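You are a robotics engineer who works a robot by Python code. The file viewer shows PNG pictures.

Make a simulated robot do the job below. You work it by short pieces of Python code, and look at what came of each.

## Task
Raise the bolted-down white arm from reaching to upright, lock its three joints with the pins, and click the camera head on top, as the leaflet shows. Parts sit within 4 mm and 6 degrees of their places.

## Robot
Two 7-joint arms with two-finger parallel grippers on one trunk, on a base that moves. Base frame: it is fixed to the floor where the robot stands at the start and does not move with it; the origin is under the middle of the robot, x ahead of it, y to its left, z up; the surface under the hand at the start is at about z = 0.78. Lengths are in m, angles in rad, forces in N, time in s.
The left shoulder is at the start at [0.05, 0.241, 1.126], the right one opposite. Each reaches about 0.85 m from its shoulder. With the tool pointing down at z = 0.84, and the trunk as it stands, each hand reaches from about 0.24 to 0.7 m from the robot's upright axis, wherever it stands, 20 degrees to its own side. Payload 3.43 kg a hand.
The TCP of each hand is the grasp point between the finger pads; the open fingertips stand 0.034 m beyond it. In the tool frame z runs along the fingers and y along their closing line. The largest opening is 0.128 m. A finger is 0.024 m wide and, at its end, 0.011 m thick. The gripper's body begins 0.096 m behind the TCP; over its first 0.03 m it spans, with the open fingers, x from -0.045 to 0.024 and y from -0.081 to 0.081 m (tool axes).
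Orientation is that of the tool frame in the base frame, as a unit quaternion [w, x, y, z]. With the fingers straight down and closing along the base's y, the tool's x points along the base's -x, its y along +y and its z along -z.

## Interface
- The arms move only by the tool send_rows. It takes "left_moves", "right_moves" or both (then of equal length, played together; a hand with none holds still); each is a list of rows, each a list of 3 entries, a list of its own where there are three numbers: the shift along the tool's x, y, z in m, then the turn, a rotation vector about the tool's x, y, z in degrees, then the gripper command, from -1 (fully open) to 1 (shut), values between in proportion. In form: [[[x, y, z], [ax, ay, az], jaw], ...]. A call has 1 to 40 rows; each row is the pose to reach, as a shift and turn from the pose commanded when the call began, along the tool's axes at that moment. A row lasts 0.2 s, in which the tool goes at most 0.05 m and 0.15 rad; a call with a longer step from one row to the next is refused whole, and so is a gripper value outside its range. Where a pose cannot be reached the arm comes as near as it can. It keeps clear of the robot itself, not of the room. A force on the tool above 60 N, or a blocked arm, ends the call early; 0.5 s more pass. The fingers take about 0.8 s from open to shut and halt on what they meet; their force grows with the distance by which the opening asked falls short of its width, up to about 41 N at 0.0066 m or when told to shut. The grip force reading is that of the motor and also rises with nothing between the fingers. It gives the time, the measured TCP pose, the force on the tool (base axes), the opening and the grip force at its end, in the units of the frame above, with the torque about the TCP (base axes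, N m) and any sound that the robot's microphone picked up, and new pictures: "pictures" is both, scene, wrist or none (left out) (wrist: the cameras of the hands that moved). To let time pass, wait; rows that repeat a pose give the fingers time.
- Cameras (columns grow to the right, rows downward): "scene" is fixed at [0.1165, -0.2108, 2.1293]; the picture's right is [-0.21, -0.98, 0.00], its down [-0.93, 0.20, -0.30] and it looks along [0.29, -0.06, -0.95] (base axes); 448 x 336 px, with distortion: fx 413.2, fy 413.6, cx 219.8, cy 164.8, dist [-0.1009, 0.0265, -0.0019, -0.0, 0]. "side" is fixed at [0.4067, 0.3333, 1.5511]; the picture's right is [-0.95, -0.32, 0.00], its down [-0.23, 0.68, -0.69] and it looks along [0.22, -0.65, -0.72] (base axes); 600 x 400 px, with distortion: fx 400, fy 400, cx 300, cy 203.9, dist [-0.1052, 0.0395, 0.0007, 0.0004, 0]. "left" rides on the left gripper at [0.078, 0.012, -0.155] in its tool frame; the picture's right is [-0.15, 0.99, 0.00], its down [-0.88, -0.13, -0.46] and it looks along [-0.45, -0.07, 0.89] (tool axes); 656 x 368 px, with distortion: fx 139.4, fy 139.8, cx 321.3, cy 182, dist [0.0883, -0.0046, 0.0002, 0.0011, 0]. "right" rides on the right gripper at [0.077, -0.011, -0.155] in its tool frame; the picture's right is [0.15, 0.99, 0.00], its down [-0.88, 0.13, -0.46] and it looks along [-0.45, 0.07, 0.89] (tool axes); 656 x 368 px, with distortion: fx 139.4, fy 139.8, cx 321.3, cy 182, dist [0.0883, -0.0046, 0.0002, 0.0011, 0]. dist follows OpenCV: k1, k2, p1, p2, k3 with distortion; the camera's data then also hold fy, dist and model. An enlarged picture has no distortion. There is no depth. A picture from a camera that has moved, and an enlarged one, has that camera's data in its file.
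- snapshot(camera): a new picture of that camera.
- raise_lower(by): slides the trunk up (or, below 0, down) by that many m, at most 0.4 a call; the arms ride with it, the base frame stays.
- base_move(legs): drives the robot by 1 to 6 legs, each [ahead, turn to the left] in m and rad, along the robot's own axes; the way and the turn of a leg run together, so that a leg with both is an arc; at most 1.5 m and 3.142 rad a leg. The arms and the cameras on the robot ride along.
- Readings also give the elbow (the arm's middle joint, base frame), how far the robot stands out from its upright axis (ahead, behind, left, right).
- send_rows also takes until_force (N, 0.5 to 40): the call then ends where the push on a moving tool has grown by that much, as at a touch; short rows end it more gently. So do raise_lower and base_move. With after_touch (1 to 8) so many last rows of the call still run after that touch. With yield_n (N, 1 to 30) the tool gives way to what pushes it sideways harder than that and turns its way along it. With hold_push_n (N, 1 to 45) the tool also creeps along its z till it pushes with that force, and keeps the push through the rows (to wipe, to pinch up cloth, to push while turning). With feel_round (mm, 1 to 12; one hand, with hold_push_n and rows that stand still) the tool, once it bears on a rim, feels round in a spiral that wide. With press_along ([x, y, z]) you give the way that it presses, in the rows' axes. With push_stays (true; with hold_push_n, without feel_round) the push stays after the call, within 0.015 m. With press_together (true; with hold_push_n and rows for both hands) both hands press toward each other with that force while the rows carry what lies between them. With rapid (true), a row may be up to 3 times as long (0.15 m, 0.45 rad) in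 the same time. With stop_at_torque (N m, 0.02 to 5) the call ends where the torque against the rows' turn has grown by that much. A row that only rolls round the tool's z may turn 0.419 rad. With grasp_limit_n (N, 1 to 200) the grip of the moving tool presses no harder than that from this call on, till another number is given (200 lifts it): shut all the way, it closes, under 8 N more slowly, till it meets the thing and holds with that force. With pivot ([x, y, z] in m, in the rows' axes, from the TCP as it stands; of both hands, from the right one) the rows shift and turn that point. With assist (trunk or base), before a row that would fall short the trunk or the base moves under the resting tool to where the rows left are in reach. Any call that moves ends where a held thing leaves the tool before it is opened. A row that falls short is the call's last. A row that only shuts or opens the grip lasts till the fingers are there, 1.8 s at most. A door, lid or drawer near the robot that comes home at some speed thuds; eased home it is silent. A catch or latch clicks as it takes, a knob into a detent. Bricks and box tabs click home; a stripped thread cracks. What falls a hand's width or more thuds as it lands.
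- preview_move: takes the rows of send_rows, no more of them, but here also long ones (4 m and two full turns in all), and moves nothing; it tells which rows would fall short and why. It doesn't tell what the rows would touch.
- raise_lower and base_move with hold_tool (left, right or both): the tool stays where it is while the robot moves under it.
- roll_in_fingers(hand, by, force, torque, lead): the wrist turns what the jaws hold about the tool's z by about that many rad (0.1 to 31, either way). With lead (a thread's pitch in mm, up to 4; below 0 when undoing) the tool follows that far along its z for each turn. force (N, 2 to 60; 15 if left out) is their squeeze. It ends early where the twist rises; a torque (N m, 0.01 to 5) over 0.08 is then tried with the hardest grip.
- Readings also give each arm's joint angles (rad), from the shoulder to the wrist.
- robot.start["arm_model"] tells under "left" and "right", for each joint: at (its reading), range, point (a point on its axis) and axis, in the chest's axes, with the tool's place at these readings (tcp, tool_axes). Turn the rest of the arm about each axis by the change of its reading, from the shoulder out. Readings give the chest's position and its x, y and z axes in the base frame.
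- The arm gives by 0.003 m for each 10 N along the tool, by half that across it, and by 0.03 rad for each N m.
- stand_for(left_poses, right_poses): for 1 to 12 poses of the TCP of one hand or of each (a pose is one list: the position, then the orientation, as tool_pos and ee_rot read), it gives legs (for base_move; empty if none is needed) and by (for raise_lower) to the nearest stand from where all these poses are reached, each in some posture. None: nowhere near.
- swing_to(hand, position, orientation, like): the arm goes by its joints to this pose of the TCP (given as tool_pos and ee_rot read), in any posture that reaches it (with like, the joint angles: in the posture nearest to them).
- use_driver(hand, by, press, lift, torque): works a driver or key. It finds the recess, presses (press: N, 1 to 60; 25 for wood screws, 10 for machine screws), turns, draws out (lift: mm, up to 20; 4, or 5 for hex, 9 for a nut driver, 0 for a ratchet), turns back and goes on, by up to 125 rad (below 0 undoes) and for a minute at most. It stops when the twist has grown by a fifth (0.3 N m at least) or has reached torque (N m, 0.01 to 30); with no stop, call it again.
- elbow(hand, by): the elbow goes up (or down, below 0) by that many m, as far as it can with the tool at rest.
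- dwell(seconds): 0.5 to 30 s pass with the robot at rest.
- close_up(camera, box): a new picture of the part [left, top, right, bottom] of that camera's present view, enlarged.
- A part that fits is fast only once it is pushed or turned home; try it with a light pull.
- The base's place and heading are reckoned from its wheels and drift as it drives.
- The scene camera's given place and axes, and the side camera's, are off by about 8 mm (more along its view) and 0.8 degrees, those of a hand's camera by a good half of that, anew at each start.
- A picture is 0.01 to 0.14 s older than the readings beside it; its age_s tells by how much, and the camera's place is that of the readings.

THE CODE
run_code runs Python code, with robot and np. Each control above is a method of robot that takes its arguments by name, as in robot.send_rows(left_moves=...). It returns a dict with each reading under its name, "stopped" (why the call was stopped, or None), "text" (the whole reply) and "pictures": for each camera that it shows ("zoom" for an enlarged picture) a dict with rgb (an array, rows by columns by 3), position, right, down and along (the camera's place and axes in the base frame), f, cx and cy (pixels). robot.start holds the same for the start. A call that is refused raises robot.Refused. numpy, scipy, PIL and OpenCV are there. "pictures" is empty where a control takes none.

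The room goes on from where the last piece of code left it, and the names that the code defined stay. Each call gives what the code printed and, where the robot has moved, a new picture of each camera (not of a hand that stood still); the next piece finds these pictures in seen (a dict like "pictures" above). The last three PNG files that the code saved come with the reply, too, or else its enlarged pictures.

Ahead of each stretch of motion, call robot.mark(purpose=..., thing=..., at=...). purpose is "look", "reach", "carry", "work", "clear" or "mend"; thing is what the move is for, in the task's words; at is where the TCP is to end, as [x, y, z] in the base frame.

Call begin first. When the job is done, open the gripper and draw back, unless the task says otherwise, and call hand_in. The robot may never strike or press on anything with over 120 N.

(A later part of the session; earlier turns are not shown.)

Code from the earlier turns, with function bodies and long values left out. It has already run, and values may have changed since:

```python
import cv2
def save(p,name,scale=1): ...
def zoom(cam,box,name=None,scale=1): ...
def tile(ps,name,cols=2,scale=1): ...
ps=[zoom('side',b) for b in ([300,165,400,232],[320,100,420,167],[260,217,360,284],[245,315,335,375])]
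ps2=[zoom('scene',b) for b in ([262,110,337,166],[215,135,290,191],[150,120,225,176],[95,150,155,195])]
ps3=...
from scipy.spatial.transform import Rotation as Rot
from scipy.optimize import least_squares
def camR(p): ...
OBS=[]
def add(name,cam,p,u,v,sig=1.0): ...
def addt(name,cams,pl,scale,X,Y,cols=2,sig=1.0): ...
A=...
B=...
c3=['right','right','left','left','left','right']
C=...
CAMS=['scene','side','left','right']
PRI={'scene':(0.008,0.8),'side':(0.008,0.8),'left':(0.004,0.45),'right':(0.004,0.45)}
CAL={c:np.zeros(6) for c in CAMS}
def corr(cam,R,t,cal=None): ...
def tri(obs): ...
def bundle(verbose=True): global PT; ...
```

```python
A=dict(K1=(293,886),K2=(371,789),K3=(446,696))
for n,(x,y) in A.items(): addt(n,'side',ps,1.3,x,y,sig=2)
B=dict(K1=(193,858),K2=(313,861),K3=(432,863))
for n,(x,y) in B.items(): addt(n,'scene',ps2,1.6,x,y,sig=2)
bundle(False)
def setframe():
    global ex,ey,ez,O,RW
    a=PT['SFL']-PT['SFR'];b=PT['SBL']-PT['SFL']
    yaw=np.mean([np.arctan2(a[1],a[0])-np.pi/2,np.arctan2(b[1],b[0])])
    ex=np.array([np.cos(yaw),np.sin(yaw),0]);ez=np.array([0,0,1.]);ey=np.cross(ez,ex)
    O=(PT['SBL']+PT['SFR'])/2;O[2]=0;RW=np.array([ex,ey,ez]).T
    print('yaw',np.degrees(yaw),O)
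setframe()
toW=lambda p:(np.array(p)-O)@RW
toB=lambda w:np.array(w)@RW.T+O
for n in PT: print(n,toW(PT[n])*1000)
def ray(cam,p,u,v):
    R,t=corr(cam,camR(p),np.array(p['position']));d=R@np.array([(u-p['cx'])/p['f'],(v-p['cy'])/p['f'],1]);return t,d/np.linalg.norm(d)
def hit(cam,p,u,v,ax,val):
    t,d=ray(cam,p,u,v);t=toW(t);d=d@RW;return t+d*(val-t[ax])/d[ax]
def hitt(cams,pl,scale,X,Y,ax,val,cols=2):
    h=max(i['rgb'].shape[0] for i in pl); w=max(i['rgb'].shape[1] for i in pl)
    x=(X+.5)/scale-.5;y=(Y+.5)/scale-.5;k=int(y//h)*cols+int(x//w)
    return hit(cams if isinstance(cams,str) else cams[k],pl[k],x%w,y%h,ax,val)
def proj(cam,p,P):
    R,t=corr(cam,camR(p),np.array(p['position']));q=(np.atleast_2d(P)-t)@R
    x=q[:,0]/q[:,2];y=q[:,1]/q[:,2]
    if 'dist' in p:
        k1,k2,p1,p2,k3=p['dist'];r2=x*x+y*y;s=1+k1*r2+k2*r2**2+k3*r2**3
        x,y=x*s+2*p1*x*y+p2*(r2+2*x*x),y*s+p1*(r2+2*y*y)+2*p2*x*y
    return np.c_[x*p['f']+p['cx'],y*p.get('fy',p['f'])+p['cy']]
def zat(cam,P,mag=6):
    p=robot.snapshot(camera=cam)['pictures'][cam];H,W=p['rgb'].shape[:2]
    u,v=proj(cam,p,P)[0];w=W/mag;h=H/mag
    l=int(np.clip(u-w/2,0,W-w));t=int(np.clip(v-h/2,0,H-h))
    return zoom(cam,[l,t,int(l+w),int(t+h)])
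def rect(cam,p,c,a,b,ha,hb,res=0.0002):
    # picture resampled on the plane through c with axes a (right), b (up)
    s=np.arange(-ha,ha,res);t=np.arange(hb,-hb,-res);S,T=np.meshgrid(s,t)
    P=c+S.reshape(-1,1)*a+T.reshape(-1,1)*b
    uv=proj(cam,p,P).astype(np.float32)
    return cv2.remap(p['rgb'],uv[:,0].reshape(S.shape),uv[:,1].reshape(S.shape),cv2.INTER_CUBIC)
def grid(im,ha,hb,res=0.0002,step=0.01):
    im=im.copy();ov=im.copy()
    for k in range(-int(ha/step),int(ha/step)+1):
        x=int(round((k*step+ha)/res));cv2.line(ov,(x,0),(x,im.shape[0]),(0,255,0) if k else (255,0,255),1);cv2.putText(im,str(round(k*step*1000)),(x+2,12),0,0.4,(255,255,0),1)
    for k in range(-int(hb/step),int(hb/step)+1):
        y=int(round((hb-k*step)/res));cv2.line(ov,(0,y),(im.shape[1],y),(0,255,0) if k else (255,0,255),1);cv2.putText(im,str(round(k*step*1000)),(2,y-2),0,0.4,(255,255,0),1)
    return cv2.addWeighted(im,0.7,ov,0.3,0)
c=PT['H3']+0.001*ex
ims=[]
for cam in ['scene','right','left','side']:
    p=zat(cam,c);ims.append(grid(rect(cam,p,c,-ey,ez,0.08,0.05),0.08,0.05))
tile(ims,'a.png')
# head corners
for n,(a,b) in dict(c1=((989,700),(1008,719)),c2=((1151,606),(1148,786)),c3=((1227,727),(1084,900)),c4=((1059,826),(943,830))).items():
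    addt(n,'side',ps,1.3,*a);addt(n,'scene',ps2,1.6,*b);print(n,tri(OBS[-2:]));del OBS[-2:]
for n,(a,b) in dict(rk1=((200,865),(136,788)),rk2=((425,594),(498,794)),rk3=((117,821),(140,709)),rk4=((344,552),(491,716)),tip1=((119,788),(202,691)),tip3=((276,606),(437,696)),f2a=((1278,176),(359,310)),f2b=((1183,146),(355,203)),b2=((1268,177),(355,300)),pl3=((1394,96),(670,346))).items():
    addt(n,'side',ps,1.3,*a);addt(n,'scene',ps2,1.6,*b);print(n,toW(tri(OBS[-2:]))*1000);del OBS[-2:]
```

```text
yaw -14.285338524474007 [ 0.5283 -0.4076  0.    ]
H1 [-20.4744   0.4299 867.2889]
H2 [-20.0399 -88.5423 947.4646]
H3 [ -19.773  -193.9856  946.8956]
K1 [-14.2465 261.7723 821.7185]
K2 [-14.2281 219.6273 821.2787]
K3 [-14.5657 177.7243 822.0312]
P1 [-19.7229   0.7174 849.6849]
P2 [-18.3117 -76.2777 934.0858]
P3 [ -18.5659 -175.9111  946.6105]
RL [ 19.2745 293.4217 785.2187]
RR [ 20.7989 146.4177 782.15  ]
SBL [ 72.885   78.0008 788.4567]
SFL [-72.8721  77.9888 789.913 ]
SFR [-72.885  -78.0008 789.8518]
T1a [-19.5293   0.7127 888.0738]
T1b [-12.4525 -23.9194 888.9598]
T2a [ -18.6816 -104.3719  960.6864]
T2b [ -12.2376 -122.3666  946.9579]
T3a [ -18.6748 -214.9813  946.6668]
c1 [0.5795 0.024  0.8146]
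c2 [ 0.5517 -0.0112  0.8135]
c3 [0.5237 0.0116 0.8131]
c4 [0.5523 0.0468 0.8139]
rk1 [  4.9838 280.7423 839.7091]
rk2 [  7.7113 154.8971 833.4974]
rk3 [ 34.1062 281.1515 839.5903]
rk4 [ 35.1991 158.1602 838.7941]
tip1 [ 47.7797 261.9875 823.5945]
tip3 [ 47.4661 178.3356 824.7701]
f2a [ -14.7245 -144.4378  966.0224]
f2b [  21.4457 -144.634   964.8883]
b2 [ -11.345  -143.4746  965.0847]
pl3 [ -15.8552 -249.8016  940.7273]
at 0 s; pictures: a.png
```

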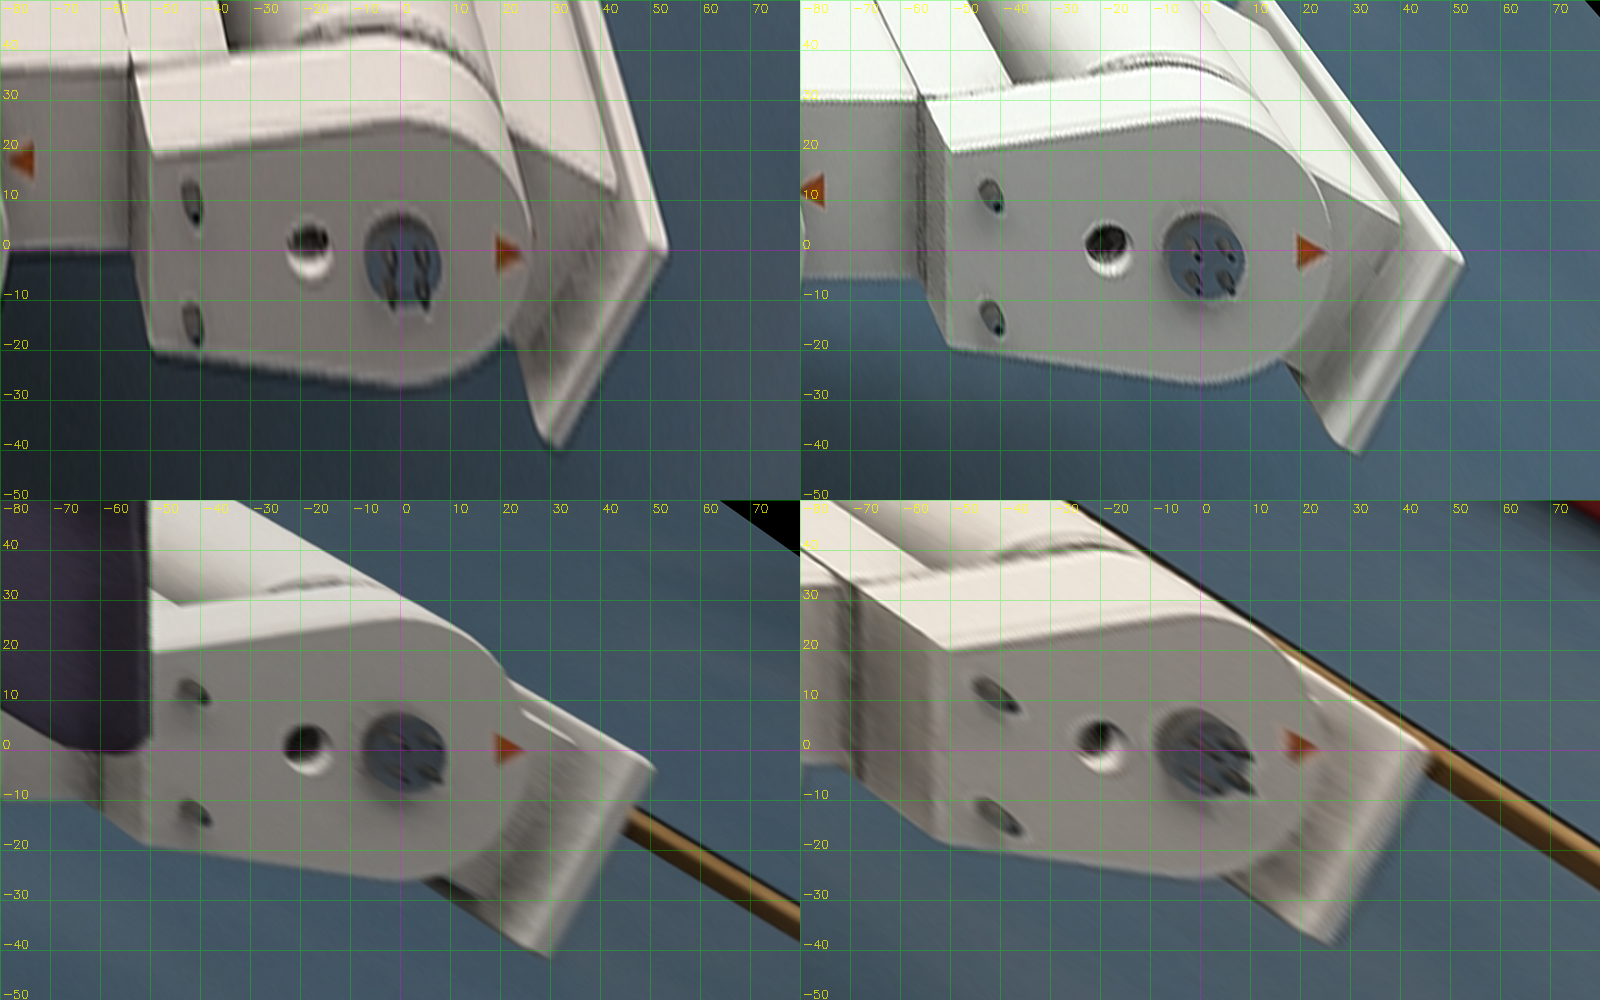

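```python
from scipy.spatial.transform import Slerp
from scipy.ndimage import gaussian_filter1d
def q2R(q): return Rot.from_quat([q[1],q[2],q[3],q[0]])
def R2q(R): q=R.as_quat(); return [float(q[3]),float(q[0]),float(q[1]),float(q[2])]
last=robot.start
def meas(h='right',r=None):
    r=r or last; return np.array(r[h+'_tool_pos']),q2R(r[h+'_ee_rot'])
CMD={h:[*meas(h),-1.0] for h in ('left','right')}
jw=lambda w:float(np.clip(1-w/0.064,-1,1))
def Rp(p,roll=0):
    p=np.radians(p);z=np.cos(p)*ex-np.sin(p)*ez
    return Rot.from_rotvec(ex*np.radians(roll))*Rot.from_matrix(np.array([np.cross(ey,z),ey,z]).T)
def plan(wps,h='right',v=0.04,w=0.13,blend=0.6,ease=True,start=None):
    W=[tuple(start or CMD[h])]+list(wps)
    d=[max(np.linalg.norm(b[0]-a[0])/(b[3] if len(b)>3 else v),(a[1].inv()*b[1]).magnitude()/w,1e-3) for a,b in zip(W,W[1:])]
    T=np.r_[0,np.cumsum(d)];N=801;t=np.linspace(0,T[-1],N)
    P=np.array([np.interp(t,T,[a[0][i] for a in W]) for i in range(3)]).T
    if blend>0 and len(W)>2:
        E=np.r_[2*P[0]-P[:0:-1],P,2*P[-1]-P[-2::-1]];P=gaussian_filter1d(E,min(blend/T[-1]*N,N/5),axis=0)[N-1:2*N-1]
    S=Slerp(T,Rot.concatenate([a[1] for a in W]))
    n=max(1,int(np.ceil(T[-1]+(1.2 if ease else 0))));st=np.ones(n)
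    if ease and n>2: st[0]=0.45;st[-1]=0.35
    u=np.minimum(np.cumsum(st)/st.sum()*T[-1],T[-1])
    return [(np.array([np.interp(x,t,P[:,i]) for i in range(3)]),S(x),float(np.interp(x,T,[a[2] for a in W]))) for x in u]
def torows(poses,h='right'):
    p0,R0,_=CMD[h]
    return [[R0.inv().apply(p-p0).tolist(),np.degrees((R0.inv()*R).as_rotvec()).tolist(),float(j)] for p,R,j in poses]
def rep(r,h='right'):
    p,R=meas(h,r)
    print('t',r['t'],'stop',r['stopped'],'| W',np.round(toW(p)*1000,1),'err',np.round((p-CMD[h][0])@RW*1000,1),np.round(np.degrees((R*CMD[h][1].inv()).as_rotvec())@RW,2),'F',np.round(np.array(r[h+'_force'])@RW,1),'T',np.round(np.array(r[h+'_torque'])@RW,2),'w',r[h+'_width'],'g',r[h+'_finger_force'],'q',r[h+'_joint angles'],'chest',r['chest position'][2])
    for l in r['text'].split('\n'):
        if not l.startswith(('t:','left_','right_','trunk t','robot x','stands','chest')): print('  >>',l)
def send(poses,h='right',**kw):
    global last
    r=robot.send_rows(**{h+'_moves':torows(poses,h)},**kw);last=r
    CMD[h]=list(poses[-1]);rep(r,h)
    if r['stopped'] or 'hold_push_n' in kw or 'yield_n' in kw: CMD[h]=[*meas(h,r),poses[-1][2]]
    return r
def prev(poses,h='right'):
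    print(robot.preview_move(**{h+'_moves':torows(poses,h)})['text'])
def udir(q): q=np.radians(q);return np.cos(q)*ez-np.sin(q)*ey
J1=toB([0,0.0005,0.8675])
def linkpose(J,r,q,x=-0.024,p=45): return J+r*udir(q)+x*ex,Rp(p,q)
R45=Rp(45);z45=R45.apply([0,0,1])
g1=linkpose(J1,0.103,48)
seq=[(g1[0]-0.06*g1[1].apply([0,0,1]),g1[1],0),(*g1,0),(*linkpose(J1,0.103,0),0),(linkpose(J1,0.103,0)[0]-0.06*ex,R45,0)]
for y,z,J,r,q in ((0.178,0.8495,J1+0.12*ez,0.088,42),(0.22,0.9695,J1+0.225*ez,0.056,28),(0.262,1.0745,None,0,0)):
    seq+=[(toB([-0.008,y,0.822])-0.029*z45,R45,0),(toB([-0.07,y,0.822])-0.029*z45,R45,0),(toB([-0.09,0,z])-0.029*z45,R45,0),(toB([-0.03,0,z])-0.029*z45,R45,0)]
    if J is not None: seq+=[(*linkpose(J,r,q),0),(*linkpose(J,r,0),0),(*linkpose(J,r,0,-0.09),0)]
prev(seq)
# table edge
p=robot.start['pictures']['scene']
for uv in ((130,216),(385,221)): print(hit('scene',p,*uv,2,0.78))
```

```text
every row is in reach
[-0.2172  0.3859  0.78  ]
[-0.2139 -0.4511  0.78  ]
at 0 s; pictures: scene, side
```

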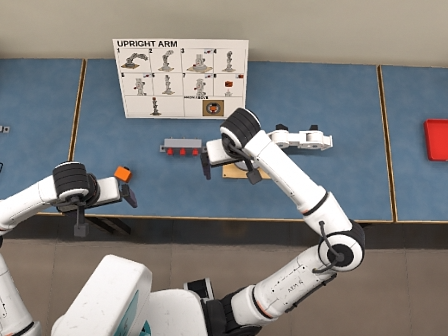

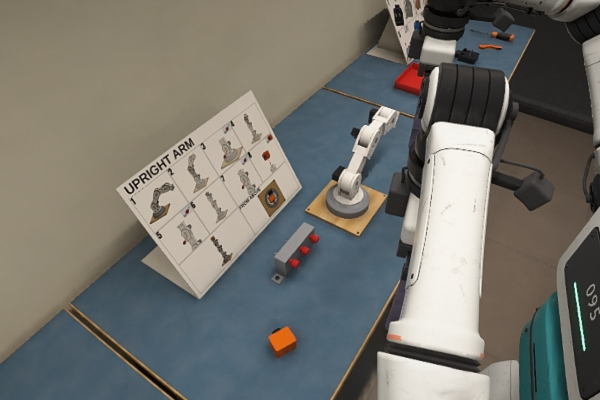

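```python
pre=g1[0]-0.06*g1[1].apply([0,0,1])
robot.mark(purpose='reach',thing='lower link of the white arm',at=g1[0].tolist())
r=send(plan([(pre,g1[1],jw(0.078))]))
```

```text
t 3.1 stop None | W [ -67.3 -108.8  965. ] err [-0.9 -1.2  0.2] [-0.11 -0.   -0.14] F [ 0.6 -0.6  0.4] T [-0.02  0.03  0.02] w 0.0772 g 0.1 q [-0.272, 0.789, 0.869, 1.892, -1.595, 1.279, -2.768] chest 1.1263
  >> right joints allow a turn about the tool's z of: [5.76, -0.175]
at 3 s; pictures: scene, right, side
```

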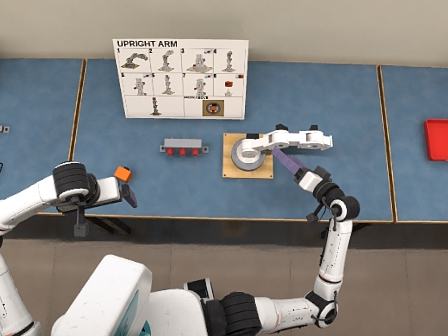

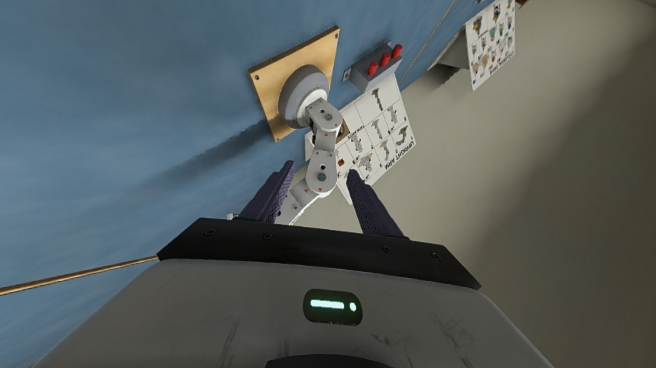

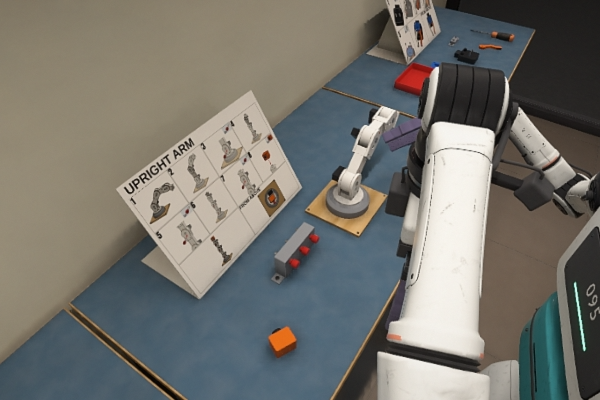

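```python
SH=[]
def sheet(items,name,half=25,mag=6,cols=5):
    SH.clear();ims=[]
    for it in items:
        cam,n=it[:2];P=it[2] if len(it)>2 else PT[n]
        p=zat(cam,P);u,v=proj(cam,p,P)[0];S=2*half*mag
        M=np.array([[1/mag,0,u-half],[0,1/mag,v-half]])
        im=cv2.warpAffine(p['rgb'],M,(S,S),flags=cv2.INTER_CUBIC|cv2.WARP_INVERSE_MAP)
        c=S//2
        for a,b in (((c,0),(c,c-40)),((c,c+40),(c,S)),((0,c),(c-40,c)),((c+40,c),(S,c))): cv2.line(im,a,b,(0,255,0),1)
        cv2.circle(im,(c,c),1,(0,255,0),-1);cv2.rectangle(im,(0,0),(S-1,S-1),(0,0,0),1)
        cv2.putText(im,cam+' '+n,(4,16),0,0.55,(255,255,0),2)
        ims.append(im);SH.append((cam,n,p,u,v,S,mag,cols))
    tile(ims,name,cols)
def picks(lst,sig=0.6):
    for X,Y,*s in lst:
        S,mag,cols=SH[0][5:];k=int(Y//S)*cols+int(X//S);cam,n,p,u,v=SH[k][:5]
        add(n,cam,p,u+(X%S-S/2)/mag,v+(Y%S-S/2)/mag,s[0] if s else sig)
PT['SBR']=PT['SFR']+PT['SBL']-PT['SFL']
sheet([('right',n) for n in ['SFL','SFR','SBR','SBL','H1','P1','T1a','T1b','H2','P2','T2a','T2b','RR','K1','K3']]+[('scene',n) for n in ['SFL','SFR','SBL','H1','P1']],'a.png')
save(zat('right',PT['H1'],3),'b.png',2)
```

```text
at 3 s; pictures: a.png, b.png
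```

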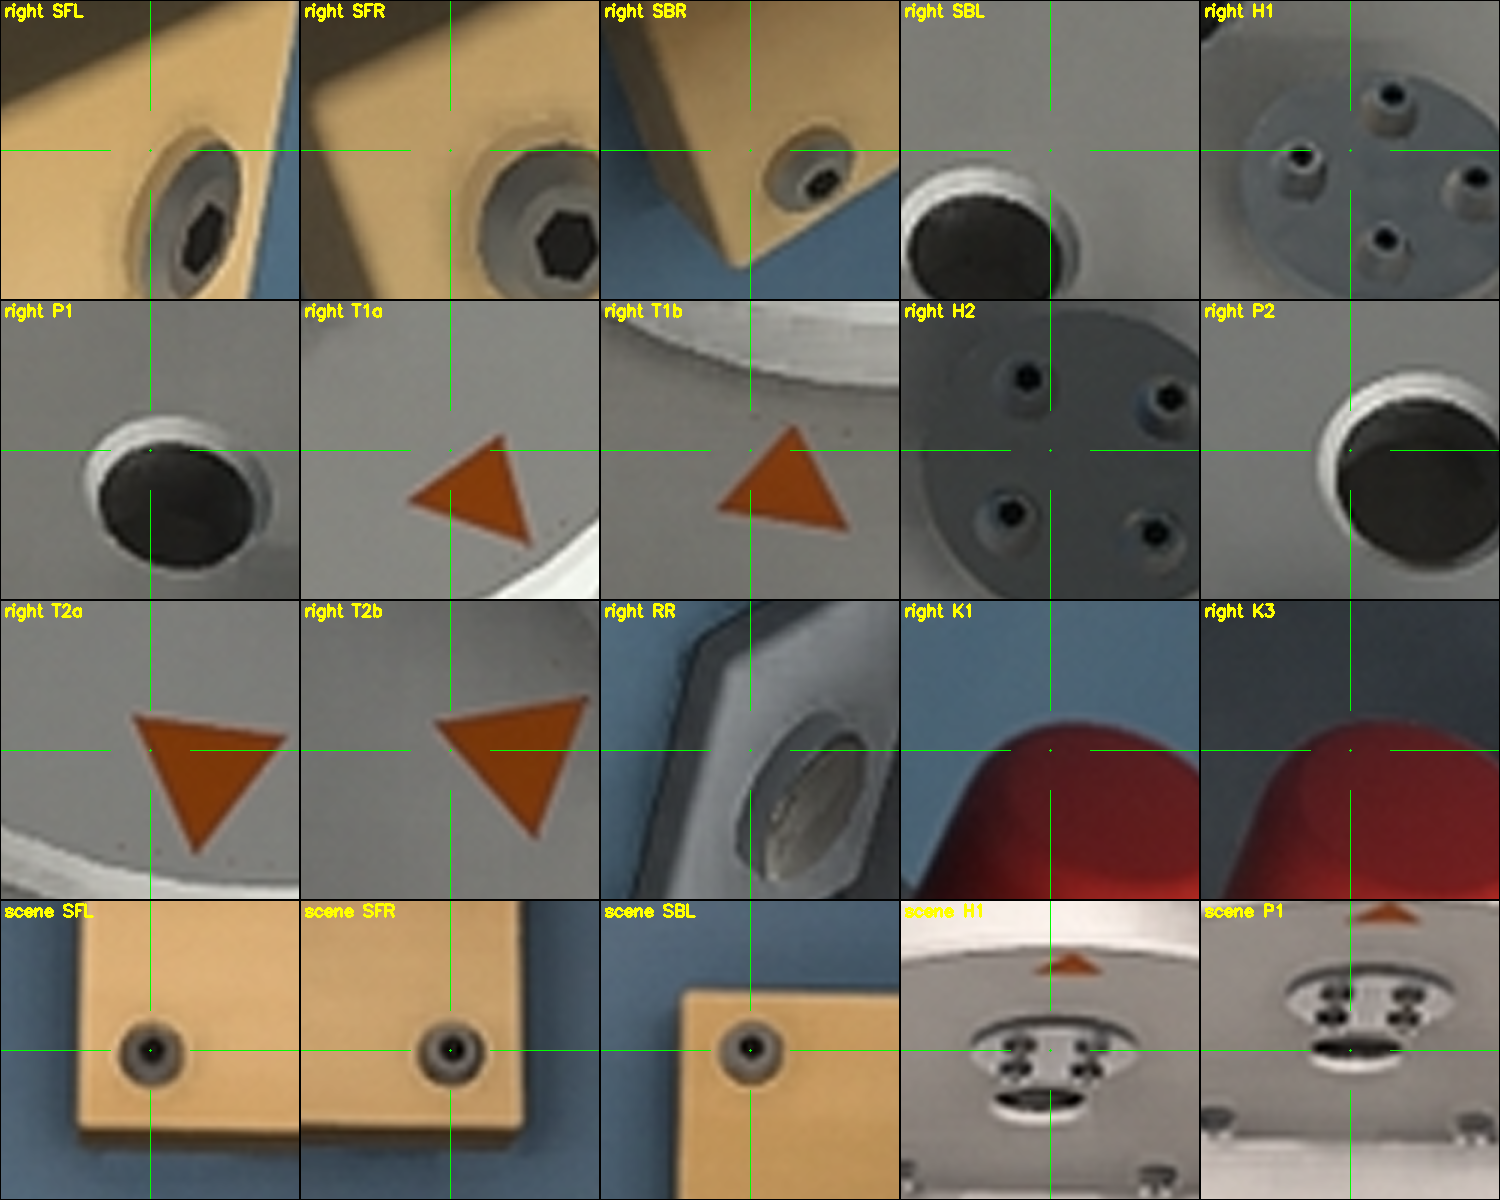

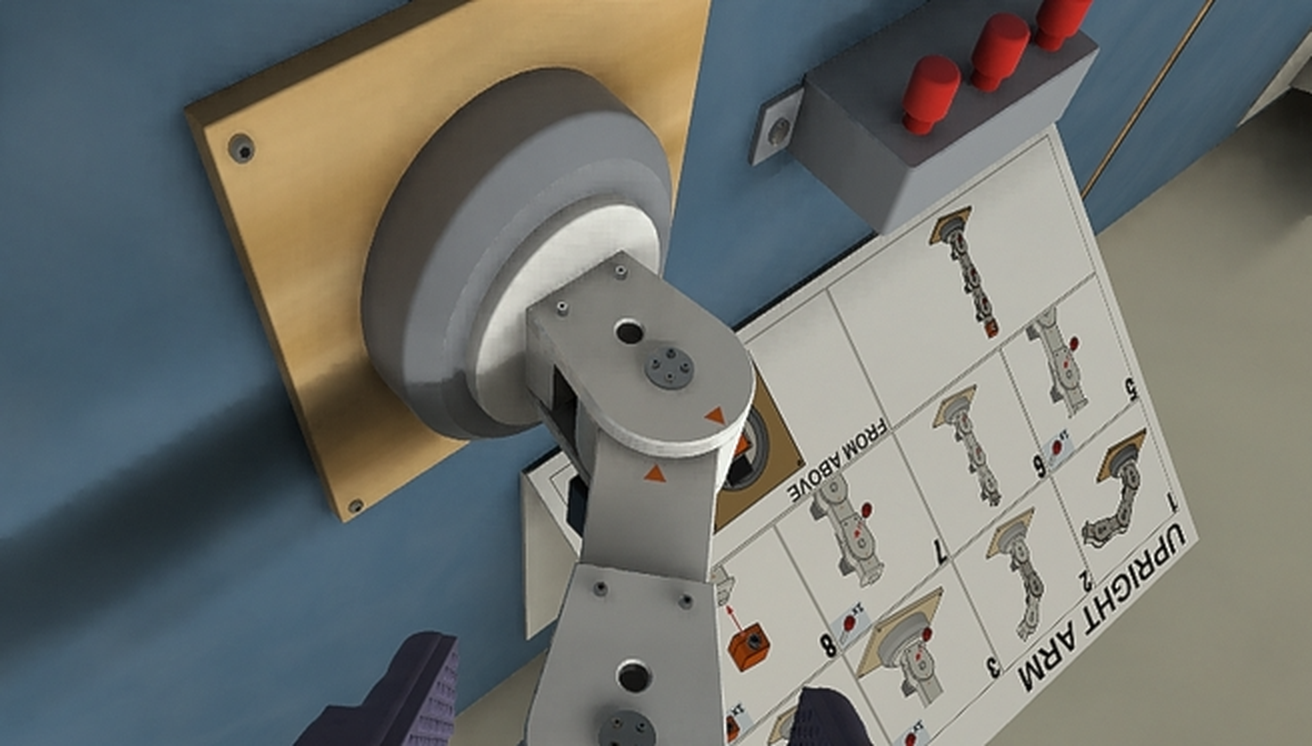

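```python
picks([(204,239),(566,246),(822,184),(1386,187),(178,493),(481,494),(787,489),(1090,468),(1424,472),(206,770),(520,753),(816,806,1.5),(1113,803,1.5),(1425,806,1.5),(153,1050),(451,1049),(751,1047),(1055,1051),(1356,1053)])
def bundle(verbose=True,show=()):
    global PT
    names=sorted({o['name'] for o in OBS if sum(q['name']==o['name'] for q in OBS)>1})
    ob=[o for o in OBS if o['name'] in names]
    views=sorted({tuple(np.round(o['t'],4)) for o in ob if o['cam'] in('left','right')})
    vi=np.array([views.index(tuple(np.round(o['t'],4))) if o['cam'] in('left','right') else len(views) for o in ob])
    ci=np.array([CAMS.index(o['cam']) for o in ob]);ni=np.array([names.index(o['name']) for o in ob])
    Rs=np.array([o['R'] for o in ob]);ts=np.array([o['t'] for o in ob]);xy=np.array([o['xy'] for o in ob]);sg=np.array([o['sig'] for o in ob])
    nv=6*len(views)
    x0=np.concatenate([CAL[c] for c in CAMS]+[np.zeros(nv)]+[tri([o for o in ob if o['name']==n]) for n in names])
    def res(x):
        cal=x[:24].reshape(4,6);V=np.r_[x[24:24+nv].reshape(-1,6),np.zeros((1,6))];PP=x[24+nv:].reshape(-1,3);P=dict(zip(names,PP))
        d=cal[ci]+V[vi]
        q=np.einsum('nji,nj->ni',Rs,PP[ni]-ts)-d[:,:3];q=Rot.from_rotvec(-d[:,3:]).apply(q)
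        r=list(((q[:,:2]/q[:,2:]-xy)/sg[:,None]).ravel())
        for i,c in enumerate(CAMS): r+=list(cal[i,:3]/PRI[c][0]*1.5)+list(cal[i,3:]/np.radians(PRI[c][1])*1.5)
        r+=list(V[:-1,:3].ravel()/0.0003)+list(V[:-1,3:].ravel()/0.001)
        for a,b in (('SFL','SFR'),('SFL','SBL'),('SFL','SBR'),('RL','RR'),('K1','K2'),('K1','K3')):
            if a in P and b in P: r.append((P[a][2]-P[b][2])/0.0001)
        r+=list((P['P1']-P['T1a'])[:2]/0.0001)
        for n in ('P2u','P3u','T2au','T3au'):
            if n in P: r.append((P[n]-P['P1'])@ex/0.0002)
        return np.array(r)
    s=least_squares(res,x0,x_scale=0.001,loss='soft_l1',f_scale=2)
    for i,c in enumerate(CAMS): CAL[c]=s.x[6*i:6*i+6]
    PT=dict(zip(names,s.x[24+nv:].reshape(-1,3)));setframe()
    sd=np.sqrt(np.diag(np.linalg.inv(s.jac.T@s.jac)))
    for i,c in enumerate(CAMS): print(c,np.round(CAL[c][:3]*1000,1),np.round(np.degrees(CAL[c][3:]),2),'sd',np.round(sd[6*i:6*i+3]*1000,1),np.round(np.degrees(sd[6*i+3:6*i+6]),2))
    if verbose:
        for k,n in enumerate(names): print(n,np.round(toW(PT[n])*1000,1),'sd',np.round(sd[24+nv+3*k:][:3]*1000,1),'res',[round(float(np.hypot(*s.fun[2*i:2*i+2])),1) for i,o in enumerate(ob) if o['name']==n])
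bundle()
```

```text
yaw -14.202848224280244 [ 0.5317 -0.4085  0.    ]
scene [ 0.8  1.  -1.3] [-0.01  0.3   0.51] sd [3.7 3.6 3. ] [0.16 0.15 0.17]
side [-0.5 -4.  -3.3] [ 0.15 -0.24 -0.06] sd [3.2 3.1 2.8] [0.18 0.19 0.16]
left [ 0.4  3.2 -0.5] [-0.45 -0.1  -0.36] sd [1.8 2.5 1.9] [0.22 0.16 0.17]
right [-1.  -1.1 -0.6] [-0.11  0.05 -0.14] sd [2.  1.1 1.4] [0.16 0.15 0.14]
H1 [-20.7   0.1 869.2] sd [1.7 1.6 1.4] res [0.9, 0.2, 1.0, 0.8, 0.5]
H2 [-20.4 -89.1 949.6] sd [1.7 1.7 1.2] res [0.6, 0.5, 0.6, 0.2]
H3 [ -20.5 -194.2  949.5] sd [1.7 1.9 1.4] res [1.0, 0.8, 0.4, 0.7]
K1 [-14.8 262.4 826.4] sd [2.1 1.6 1.7] res [0.6, 0.6, 0.1]
K2 [-14.9 220.5 826.4] sd [2.1 1.6 1.7] res [0.7, 0.9]
K3 [-15.1 178.7 826.4] sd [2.  1.6 1.7] res [0.5, 1.0, 0.8]
P1 [-19.6   0.1 851.2] sd [1.7 1.6 1.5] res [1.2, 0.7, 1.0, 0.5, 0.5]
P2 [-19.2 -75.7 937.3] sd [1.7 1.7 1.3] res [0.4, 0.8, 0.7, 0.2]
P3 [ -19.2 -176.1  949.2] sd [1.7 1.9 1.4] res [0.3, 0.7, 0.6, 0.6]
RL [ 19.6 293.3 787.9] sd [2.2 1.5 1.9] res [0.7, 0.9, 1.1]
RR [ 19.8 146.  787.9] sd [2.1 1.5 1.9] res [0.8, 0.2, 0.8, 0.3]
SBL [ 72.8  78.  792.4] sd [2.1 1.6 1.7] res [0.7, 0.5, 0.4]
SFL [-72.7  78.  792.4] sd [1.8 1.5 1.7] res [0.3, 0.4, 0.3, 0.5, 0.2, 0.4]
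SFR [-72.8 -78.  792.4] sd [1.7 1.7 1.7] res [0.4, 0.1, 0.9, 0.2, 0.3]
T1a [-19.6   0.1 890.2] sd [1.7 1.6 1.4] res [1.1, 0.7, 0.7, 0.1]
T1b [-12.5 -24.4 891.2] sd [1.7 1.6 1.4] res [0.7, 0.7, 0.2, 0.1]
T2a [ -19.3 -104.7  963.5] sd [1.7 1.7 1.2] res [0.6, 0.7, 0.6, 0.5]
T2b [ -13.  -122.2  949.5] sd [1.7 1.8 1.3] res [0.6, 1.0, 0.5]
T3a [ -19.4 -215.2  949.3] sd [1.7 2.  1.4] res [0.8, 0.3, 0.3, 0.4]
at 3 s; pictures: none, as the robot has not moved
```

```python
J1=toB([0,0.0001,0.8692])
g1=linkpose(J1,0.103,48)
r=send(plan([(*g1,jw(0.074))],v=0.025)+[(*g1,jw(0.074))])
r=send([(*g1,1.0)],grasp_limit_n=25)
save(zat('right',PT['H2'],3),'a.png',1.5);save(zat('side',PT['H2'],6),'b.png',1.5)
```

```text
t 4.5 stop None | W [-24.8 -76.9 939.4] err [-0.8 -0.5  1.3] [-0.09  0.07 -0.01] F [ 0.9  0.6 -0.1] T [ 0.01  0.02 -0.03] w 0.074 g 0.1 q [-0.152, 0.827, 0.627, 1.815, -1.672, 1.14, -2.749] chest 1.1263
  >> right joints allow a turn about the tool's z of: [6.109, -0.175]
t 5.9 stop None | W [-24.7 -76.7 939.5] err [-0.7 -0.3  1.4] [-0.09  0.07 -0.01] F [ 1.3 -0.9 -0.1] T [ 0.01  0.04 -0.02] w 0.0534 g 24.8 q [-0.152, 0.827, 0.627, 1.815, -1.672, 1.14, -2.749] chest 1.1263
  >> right joints allow a turn about the tool's z of: [6.109, -0.175]
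at 6 s; pictures: scene, right, side, a.png, b.png
```

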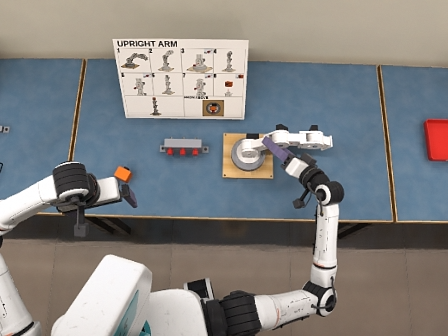

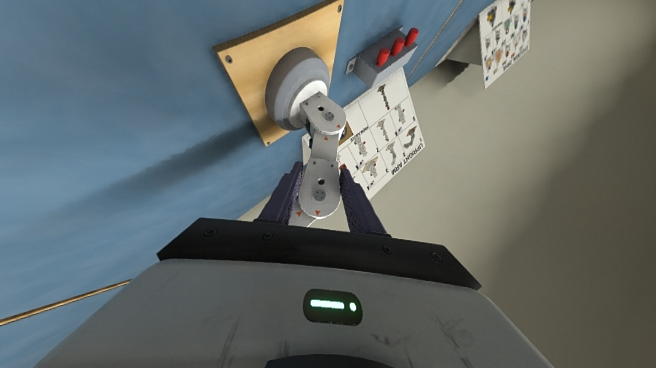

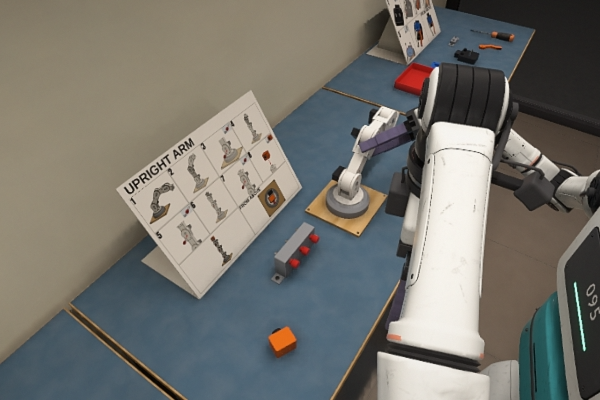

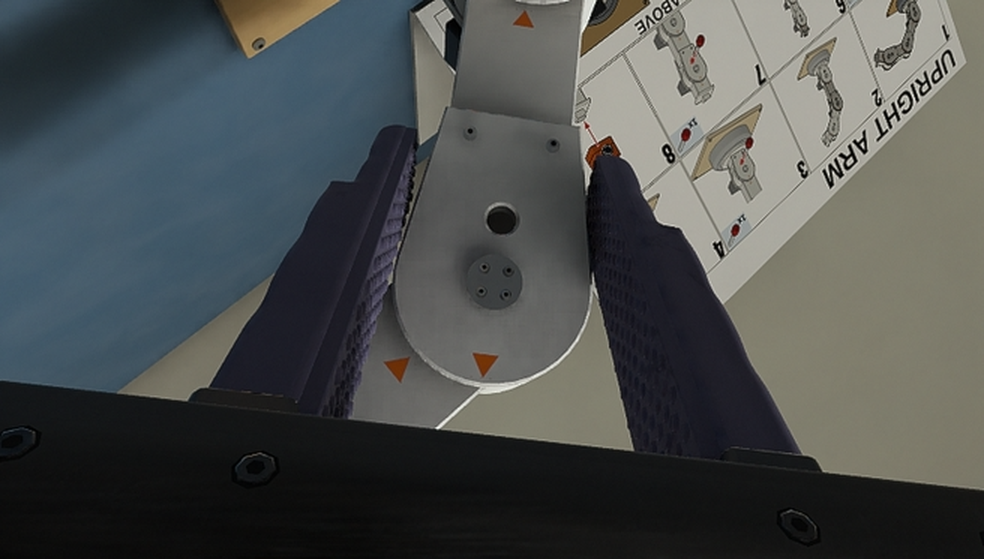

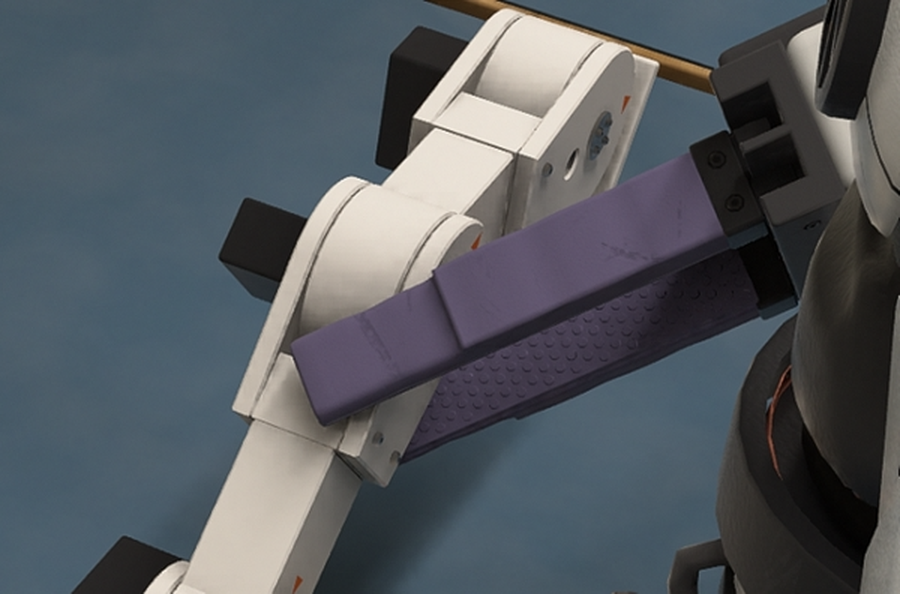

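```python
def arc(J,r_,q0,q1,jaw=1.0,x=-0.024,step=3.5):
    n=max(2,int(np.ceil(abs(q1-q0)/step)));s=np.ones(n);s[0]=s[-1]=0.5;s=np.cumsum(s)/s.sum()
    return [(*linkpose(J,r_,q0+(q1-q0)*k,x),jaw) for k in s]
a=arc(J1,0.103,48,0)
robot.mark(purpose='work',thing='lower link of the white arm',at=a[-1][0].tolist())
r=send(a,until_force=25)
def front(c,cams=('right','side','left','scene'),ha=0.05,hb=0.08,name='a.png',res=0.0002,mag=None):
    ims=[]
    for cam in cams:
        p=zat(cam,c,mag or (3 if cam=='right' else 6));ims.append(grid(rect(cam,p,c,-ey,ez,ha,hb,res),ha,hb,res))
    tile(ims,name,len(cams))
front(toB([-0.0195,0,0.9292]),ha=0.04,hb=0.095)
```

```text
t 9.9 stop None | W [-24.2  -3.8 972.4] err [-0.2 -3.9  0.2] [-0.13  0.29 -0.89] F [-1.7 -7.9  0.7] T [ 0.05  0.02 -0.33] w 0.0532 g 23.6 q [0.48, 1.194, -0.26, 2.166, -2.346, 1.471, -2.269] chest 1.1254
  >> right joints allow a turn about the tool's z of: [5.934, -0.873]
at 10 s; pictures: scene, right, side, a.png
```

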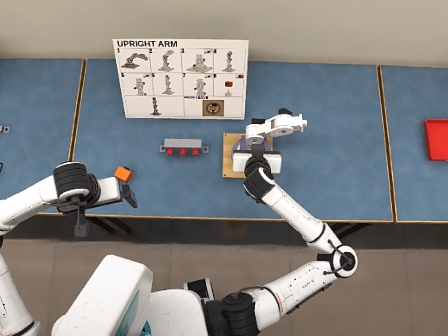

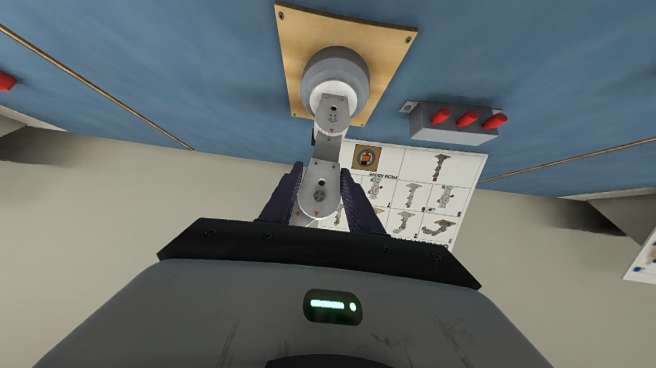

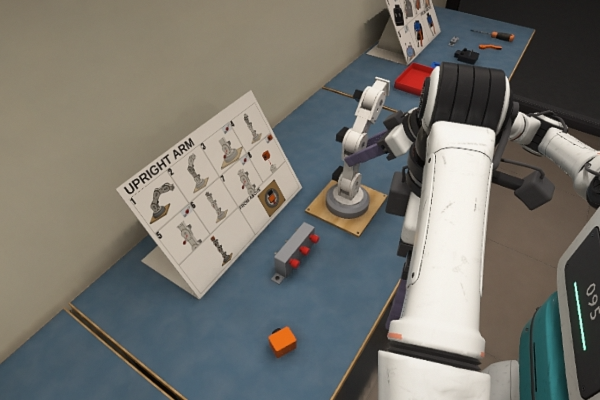

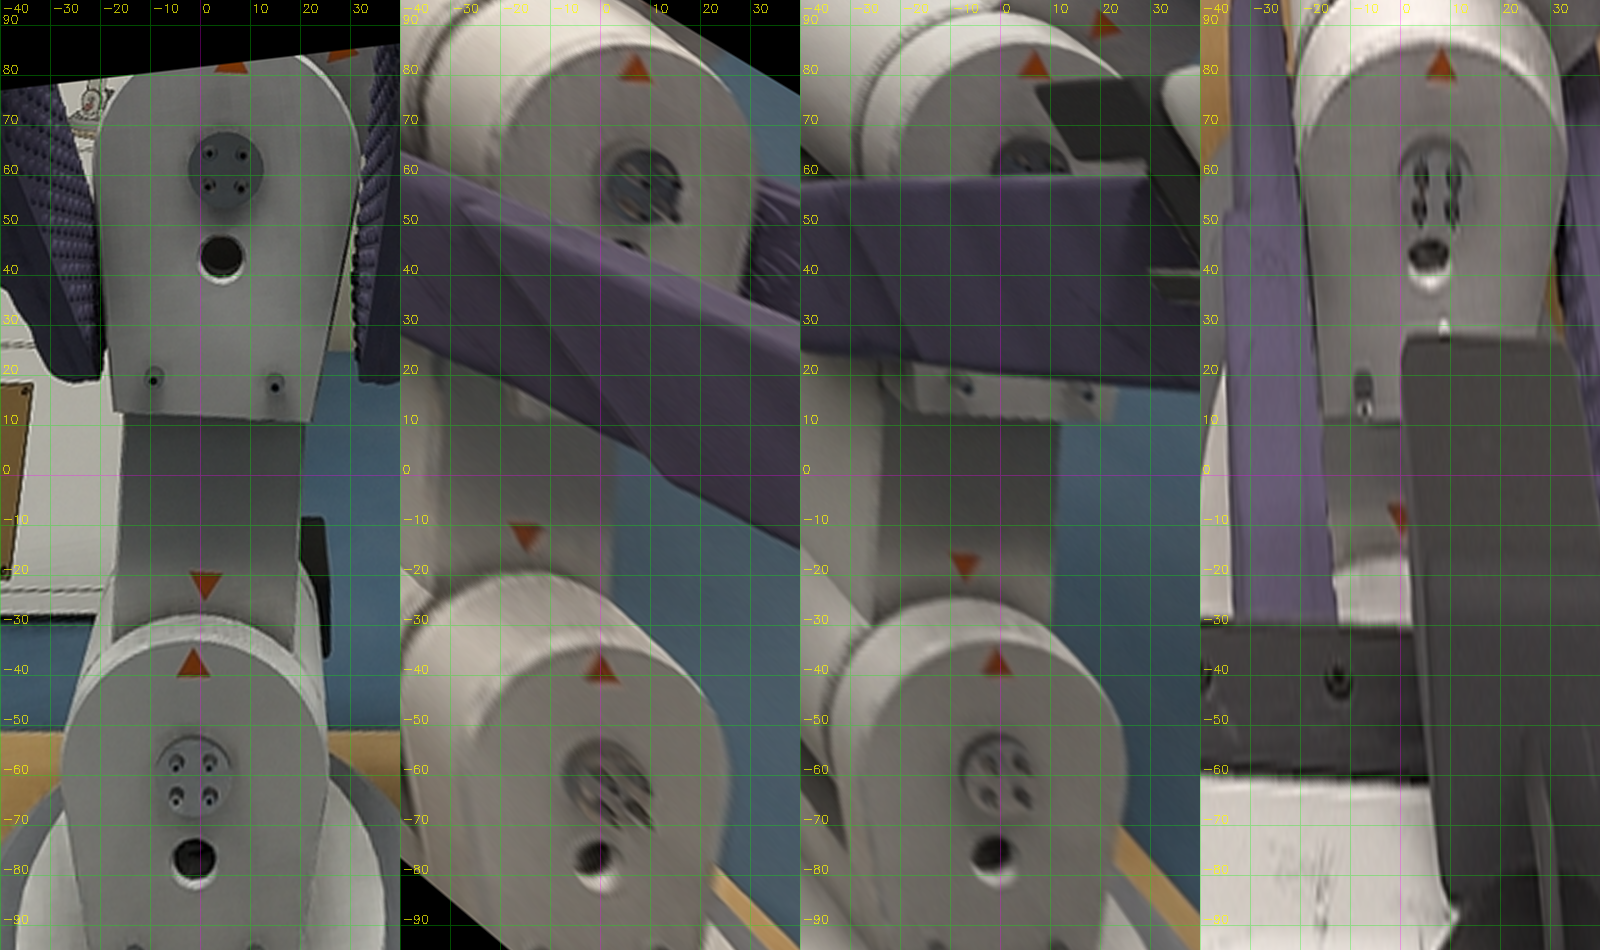

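```python
r=send(arc(J1,0.103,0,-2.8,step=1.0),until_force=20)
front(toB([-0.0195,0,0.9292]),ha=0.04,hb=0.095,name='b.png')
sheet([('right',n) for n in ['SFL','SFR','SBR','SBL','H1','P1','T1a','RR','K1','K2','K3']]+[('right','P2u',toB([-0.0195,0,0.9712]))]+[(c,'T2au',toB([-0.0195,0,1.0102])) for c in CAMS]+[('side','T1a'),('left','T1a'),('side','P1'),('left','P1')],'a.png')
```

```text
t 10.8 stop None | W [-24.1   2.3 973.3] err [-0.1 -2.9  1.2] [ 0.24  0.17 -1.04] F [-1.7 -7.  -0.2] T [ 0.12  0.   -0.33] w 0.0532 g 24.5 q [0.538, 1.159, -0.314, 2.171, -2.389, 1.527, -2.283] chest 1.1254
  >> right joints allow a turn about the tool's z of: [5.934, -0.873]
Traceback (most recent call last):
  File "code12", line 4, in <module>
    sheet([('right',n) for n in ['SFL','SFR','SBR','SBL','H1','P1','T1a','RR','K1','K2','K3']]+[('right','P2u',toB([-0.0195,0,0.9712]))]+[(c,'T2au',toB([-0.0195,0,1.0102])) for c in CAMS]+[('side','T1a'),('left','T1a'),('side','P1'),('left','P1')],'a.png')
    ~~~~~^^^^^^^^^^^^^^^^^^^^^^^^^^^^^^^^^^^^^^^^^^^^^^^^^^^^^^^^^^^^^^^^^^^^^^^^^^^^^^^^^^^^^^^^^^^^^^^^^^^^^^^^^^^^^^^^^^^^^^^^^^^^^^^^^^^^^^^^^^^^^^^^^^^^^^^^^^^^^^^^^^^^^^^^^^^^^^^^^^^^^^^^^^^^^^^^^^^^^^^^^^^^^^^^^^^^^^^^^^^^^^^^^^^^^^^^^^^^^^^^^^^^^^^
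  File "code8", line 6, in sheet
    cam,n=it[:2];P=it[2] if len(it)>2 else PT[n]
                                           ~~^^^
KeyError: 'SBR'
at 11 s; pictures: scene, right, side, b.png
```

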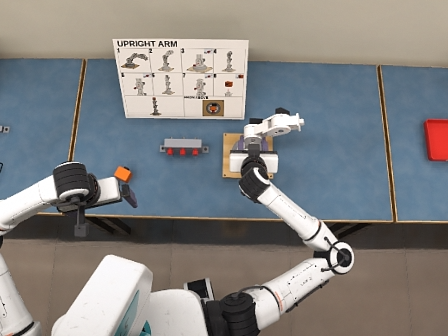

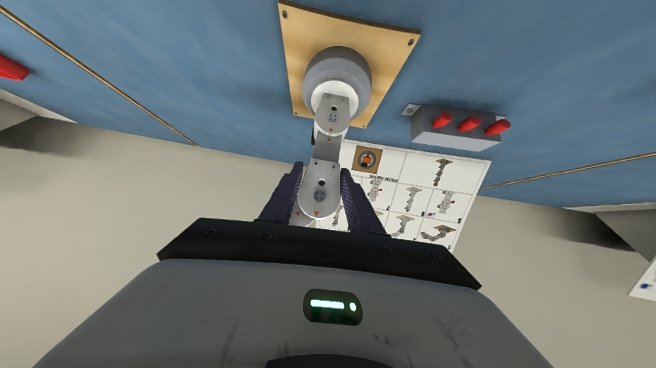

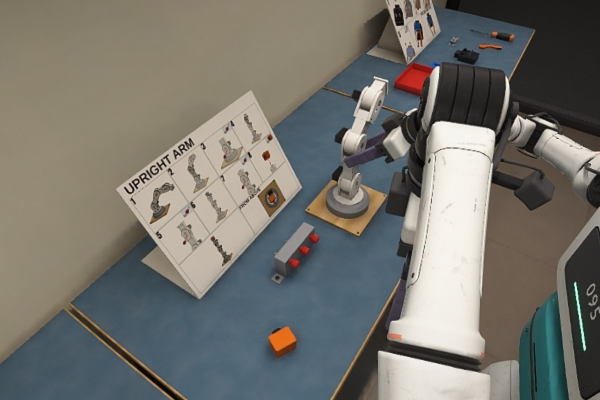

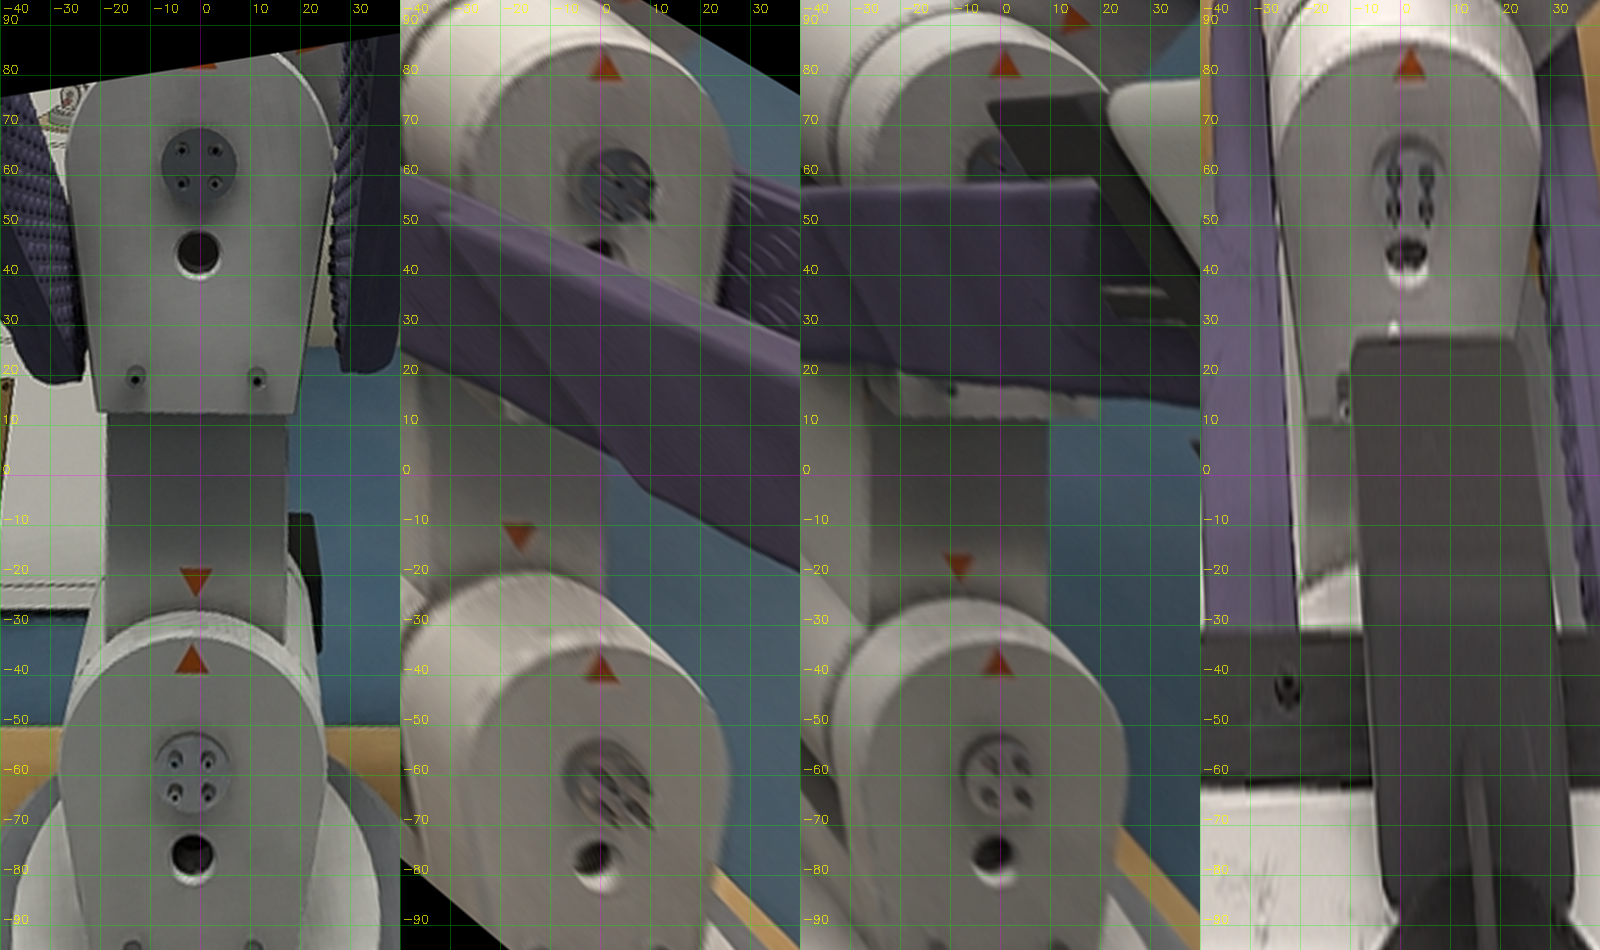

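```python
e=linkpose(J1,0.103,0)
robot.mark(purpose='clear',thing='lower link of the white arm',at=e[0].tolist())
r=send([(*linkpose(J1,0.103,-3.1),1.0),(*linkpose(J1,0.103,-1.8),jw(0.068)),(*linkpose(J1,0.103,-0.6),jw(0.068)),(*e,jw(0.068))])
front(toB([-0.0195,0,0.9292]),ha=0.04,hb=0.095,name='b.png')
PT['SBR']=PT['SFR']+PT['SBL']-PT['SFL']
sheet([('right',n) for n in ['SFL','SFR','SBR','SBL','H1','P1','T1a','RR','K1','K2','K3']]+[('right','P2u',toB([-0.0195,0,0.9712]))]+[(c,'T2au',toB([-0.0195,0,1.0102])) for c in CAMS]+[('side','T1a'),('left','T1a'),('side','P1'),('left','P1')],'a.png',half=30,mag=5)
```

```text
t 12.0 stop None | W [-24.4  -0.1 972.4] err [-0.4 -0.2  0.2] [ 0.14  0.26 -0.02] F [-0.1 -0.7  0.2] T [-0.01 -0.    0.02] w 0.0683 g 0.1 q [0.478, 1.199, -0.26, 2.168, -2.335, 1.456, -2.274] chest 1.1266
  >> right joints allow a turn about the tool's z of: [5.934, -0.873]
at 12 s; pictures: scene, right, side, b.png, a.png
```

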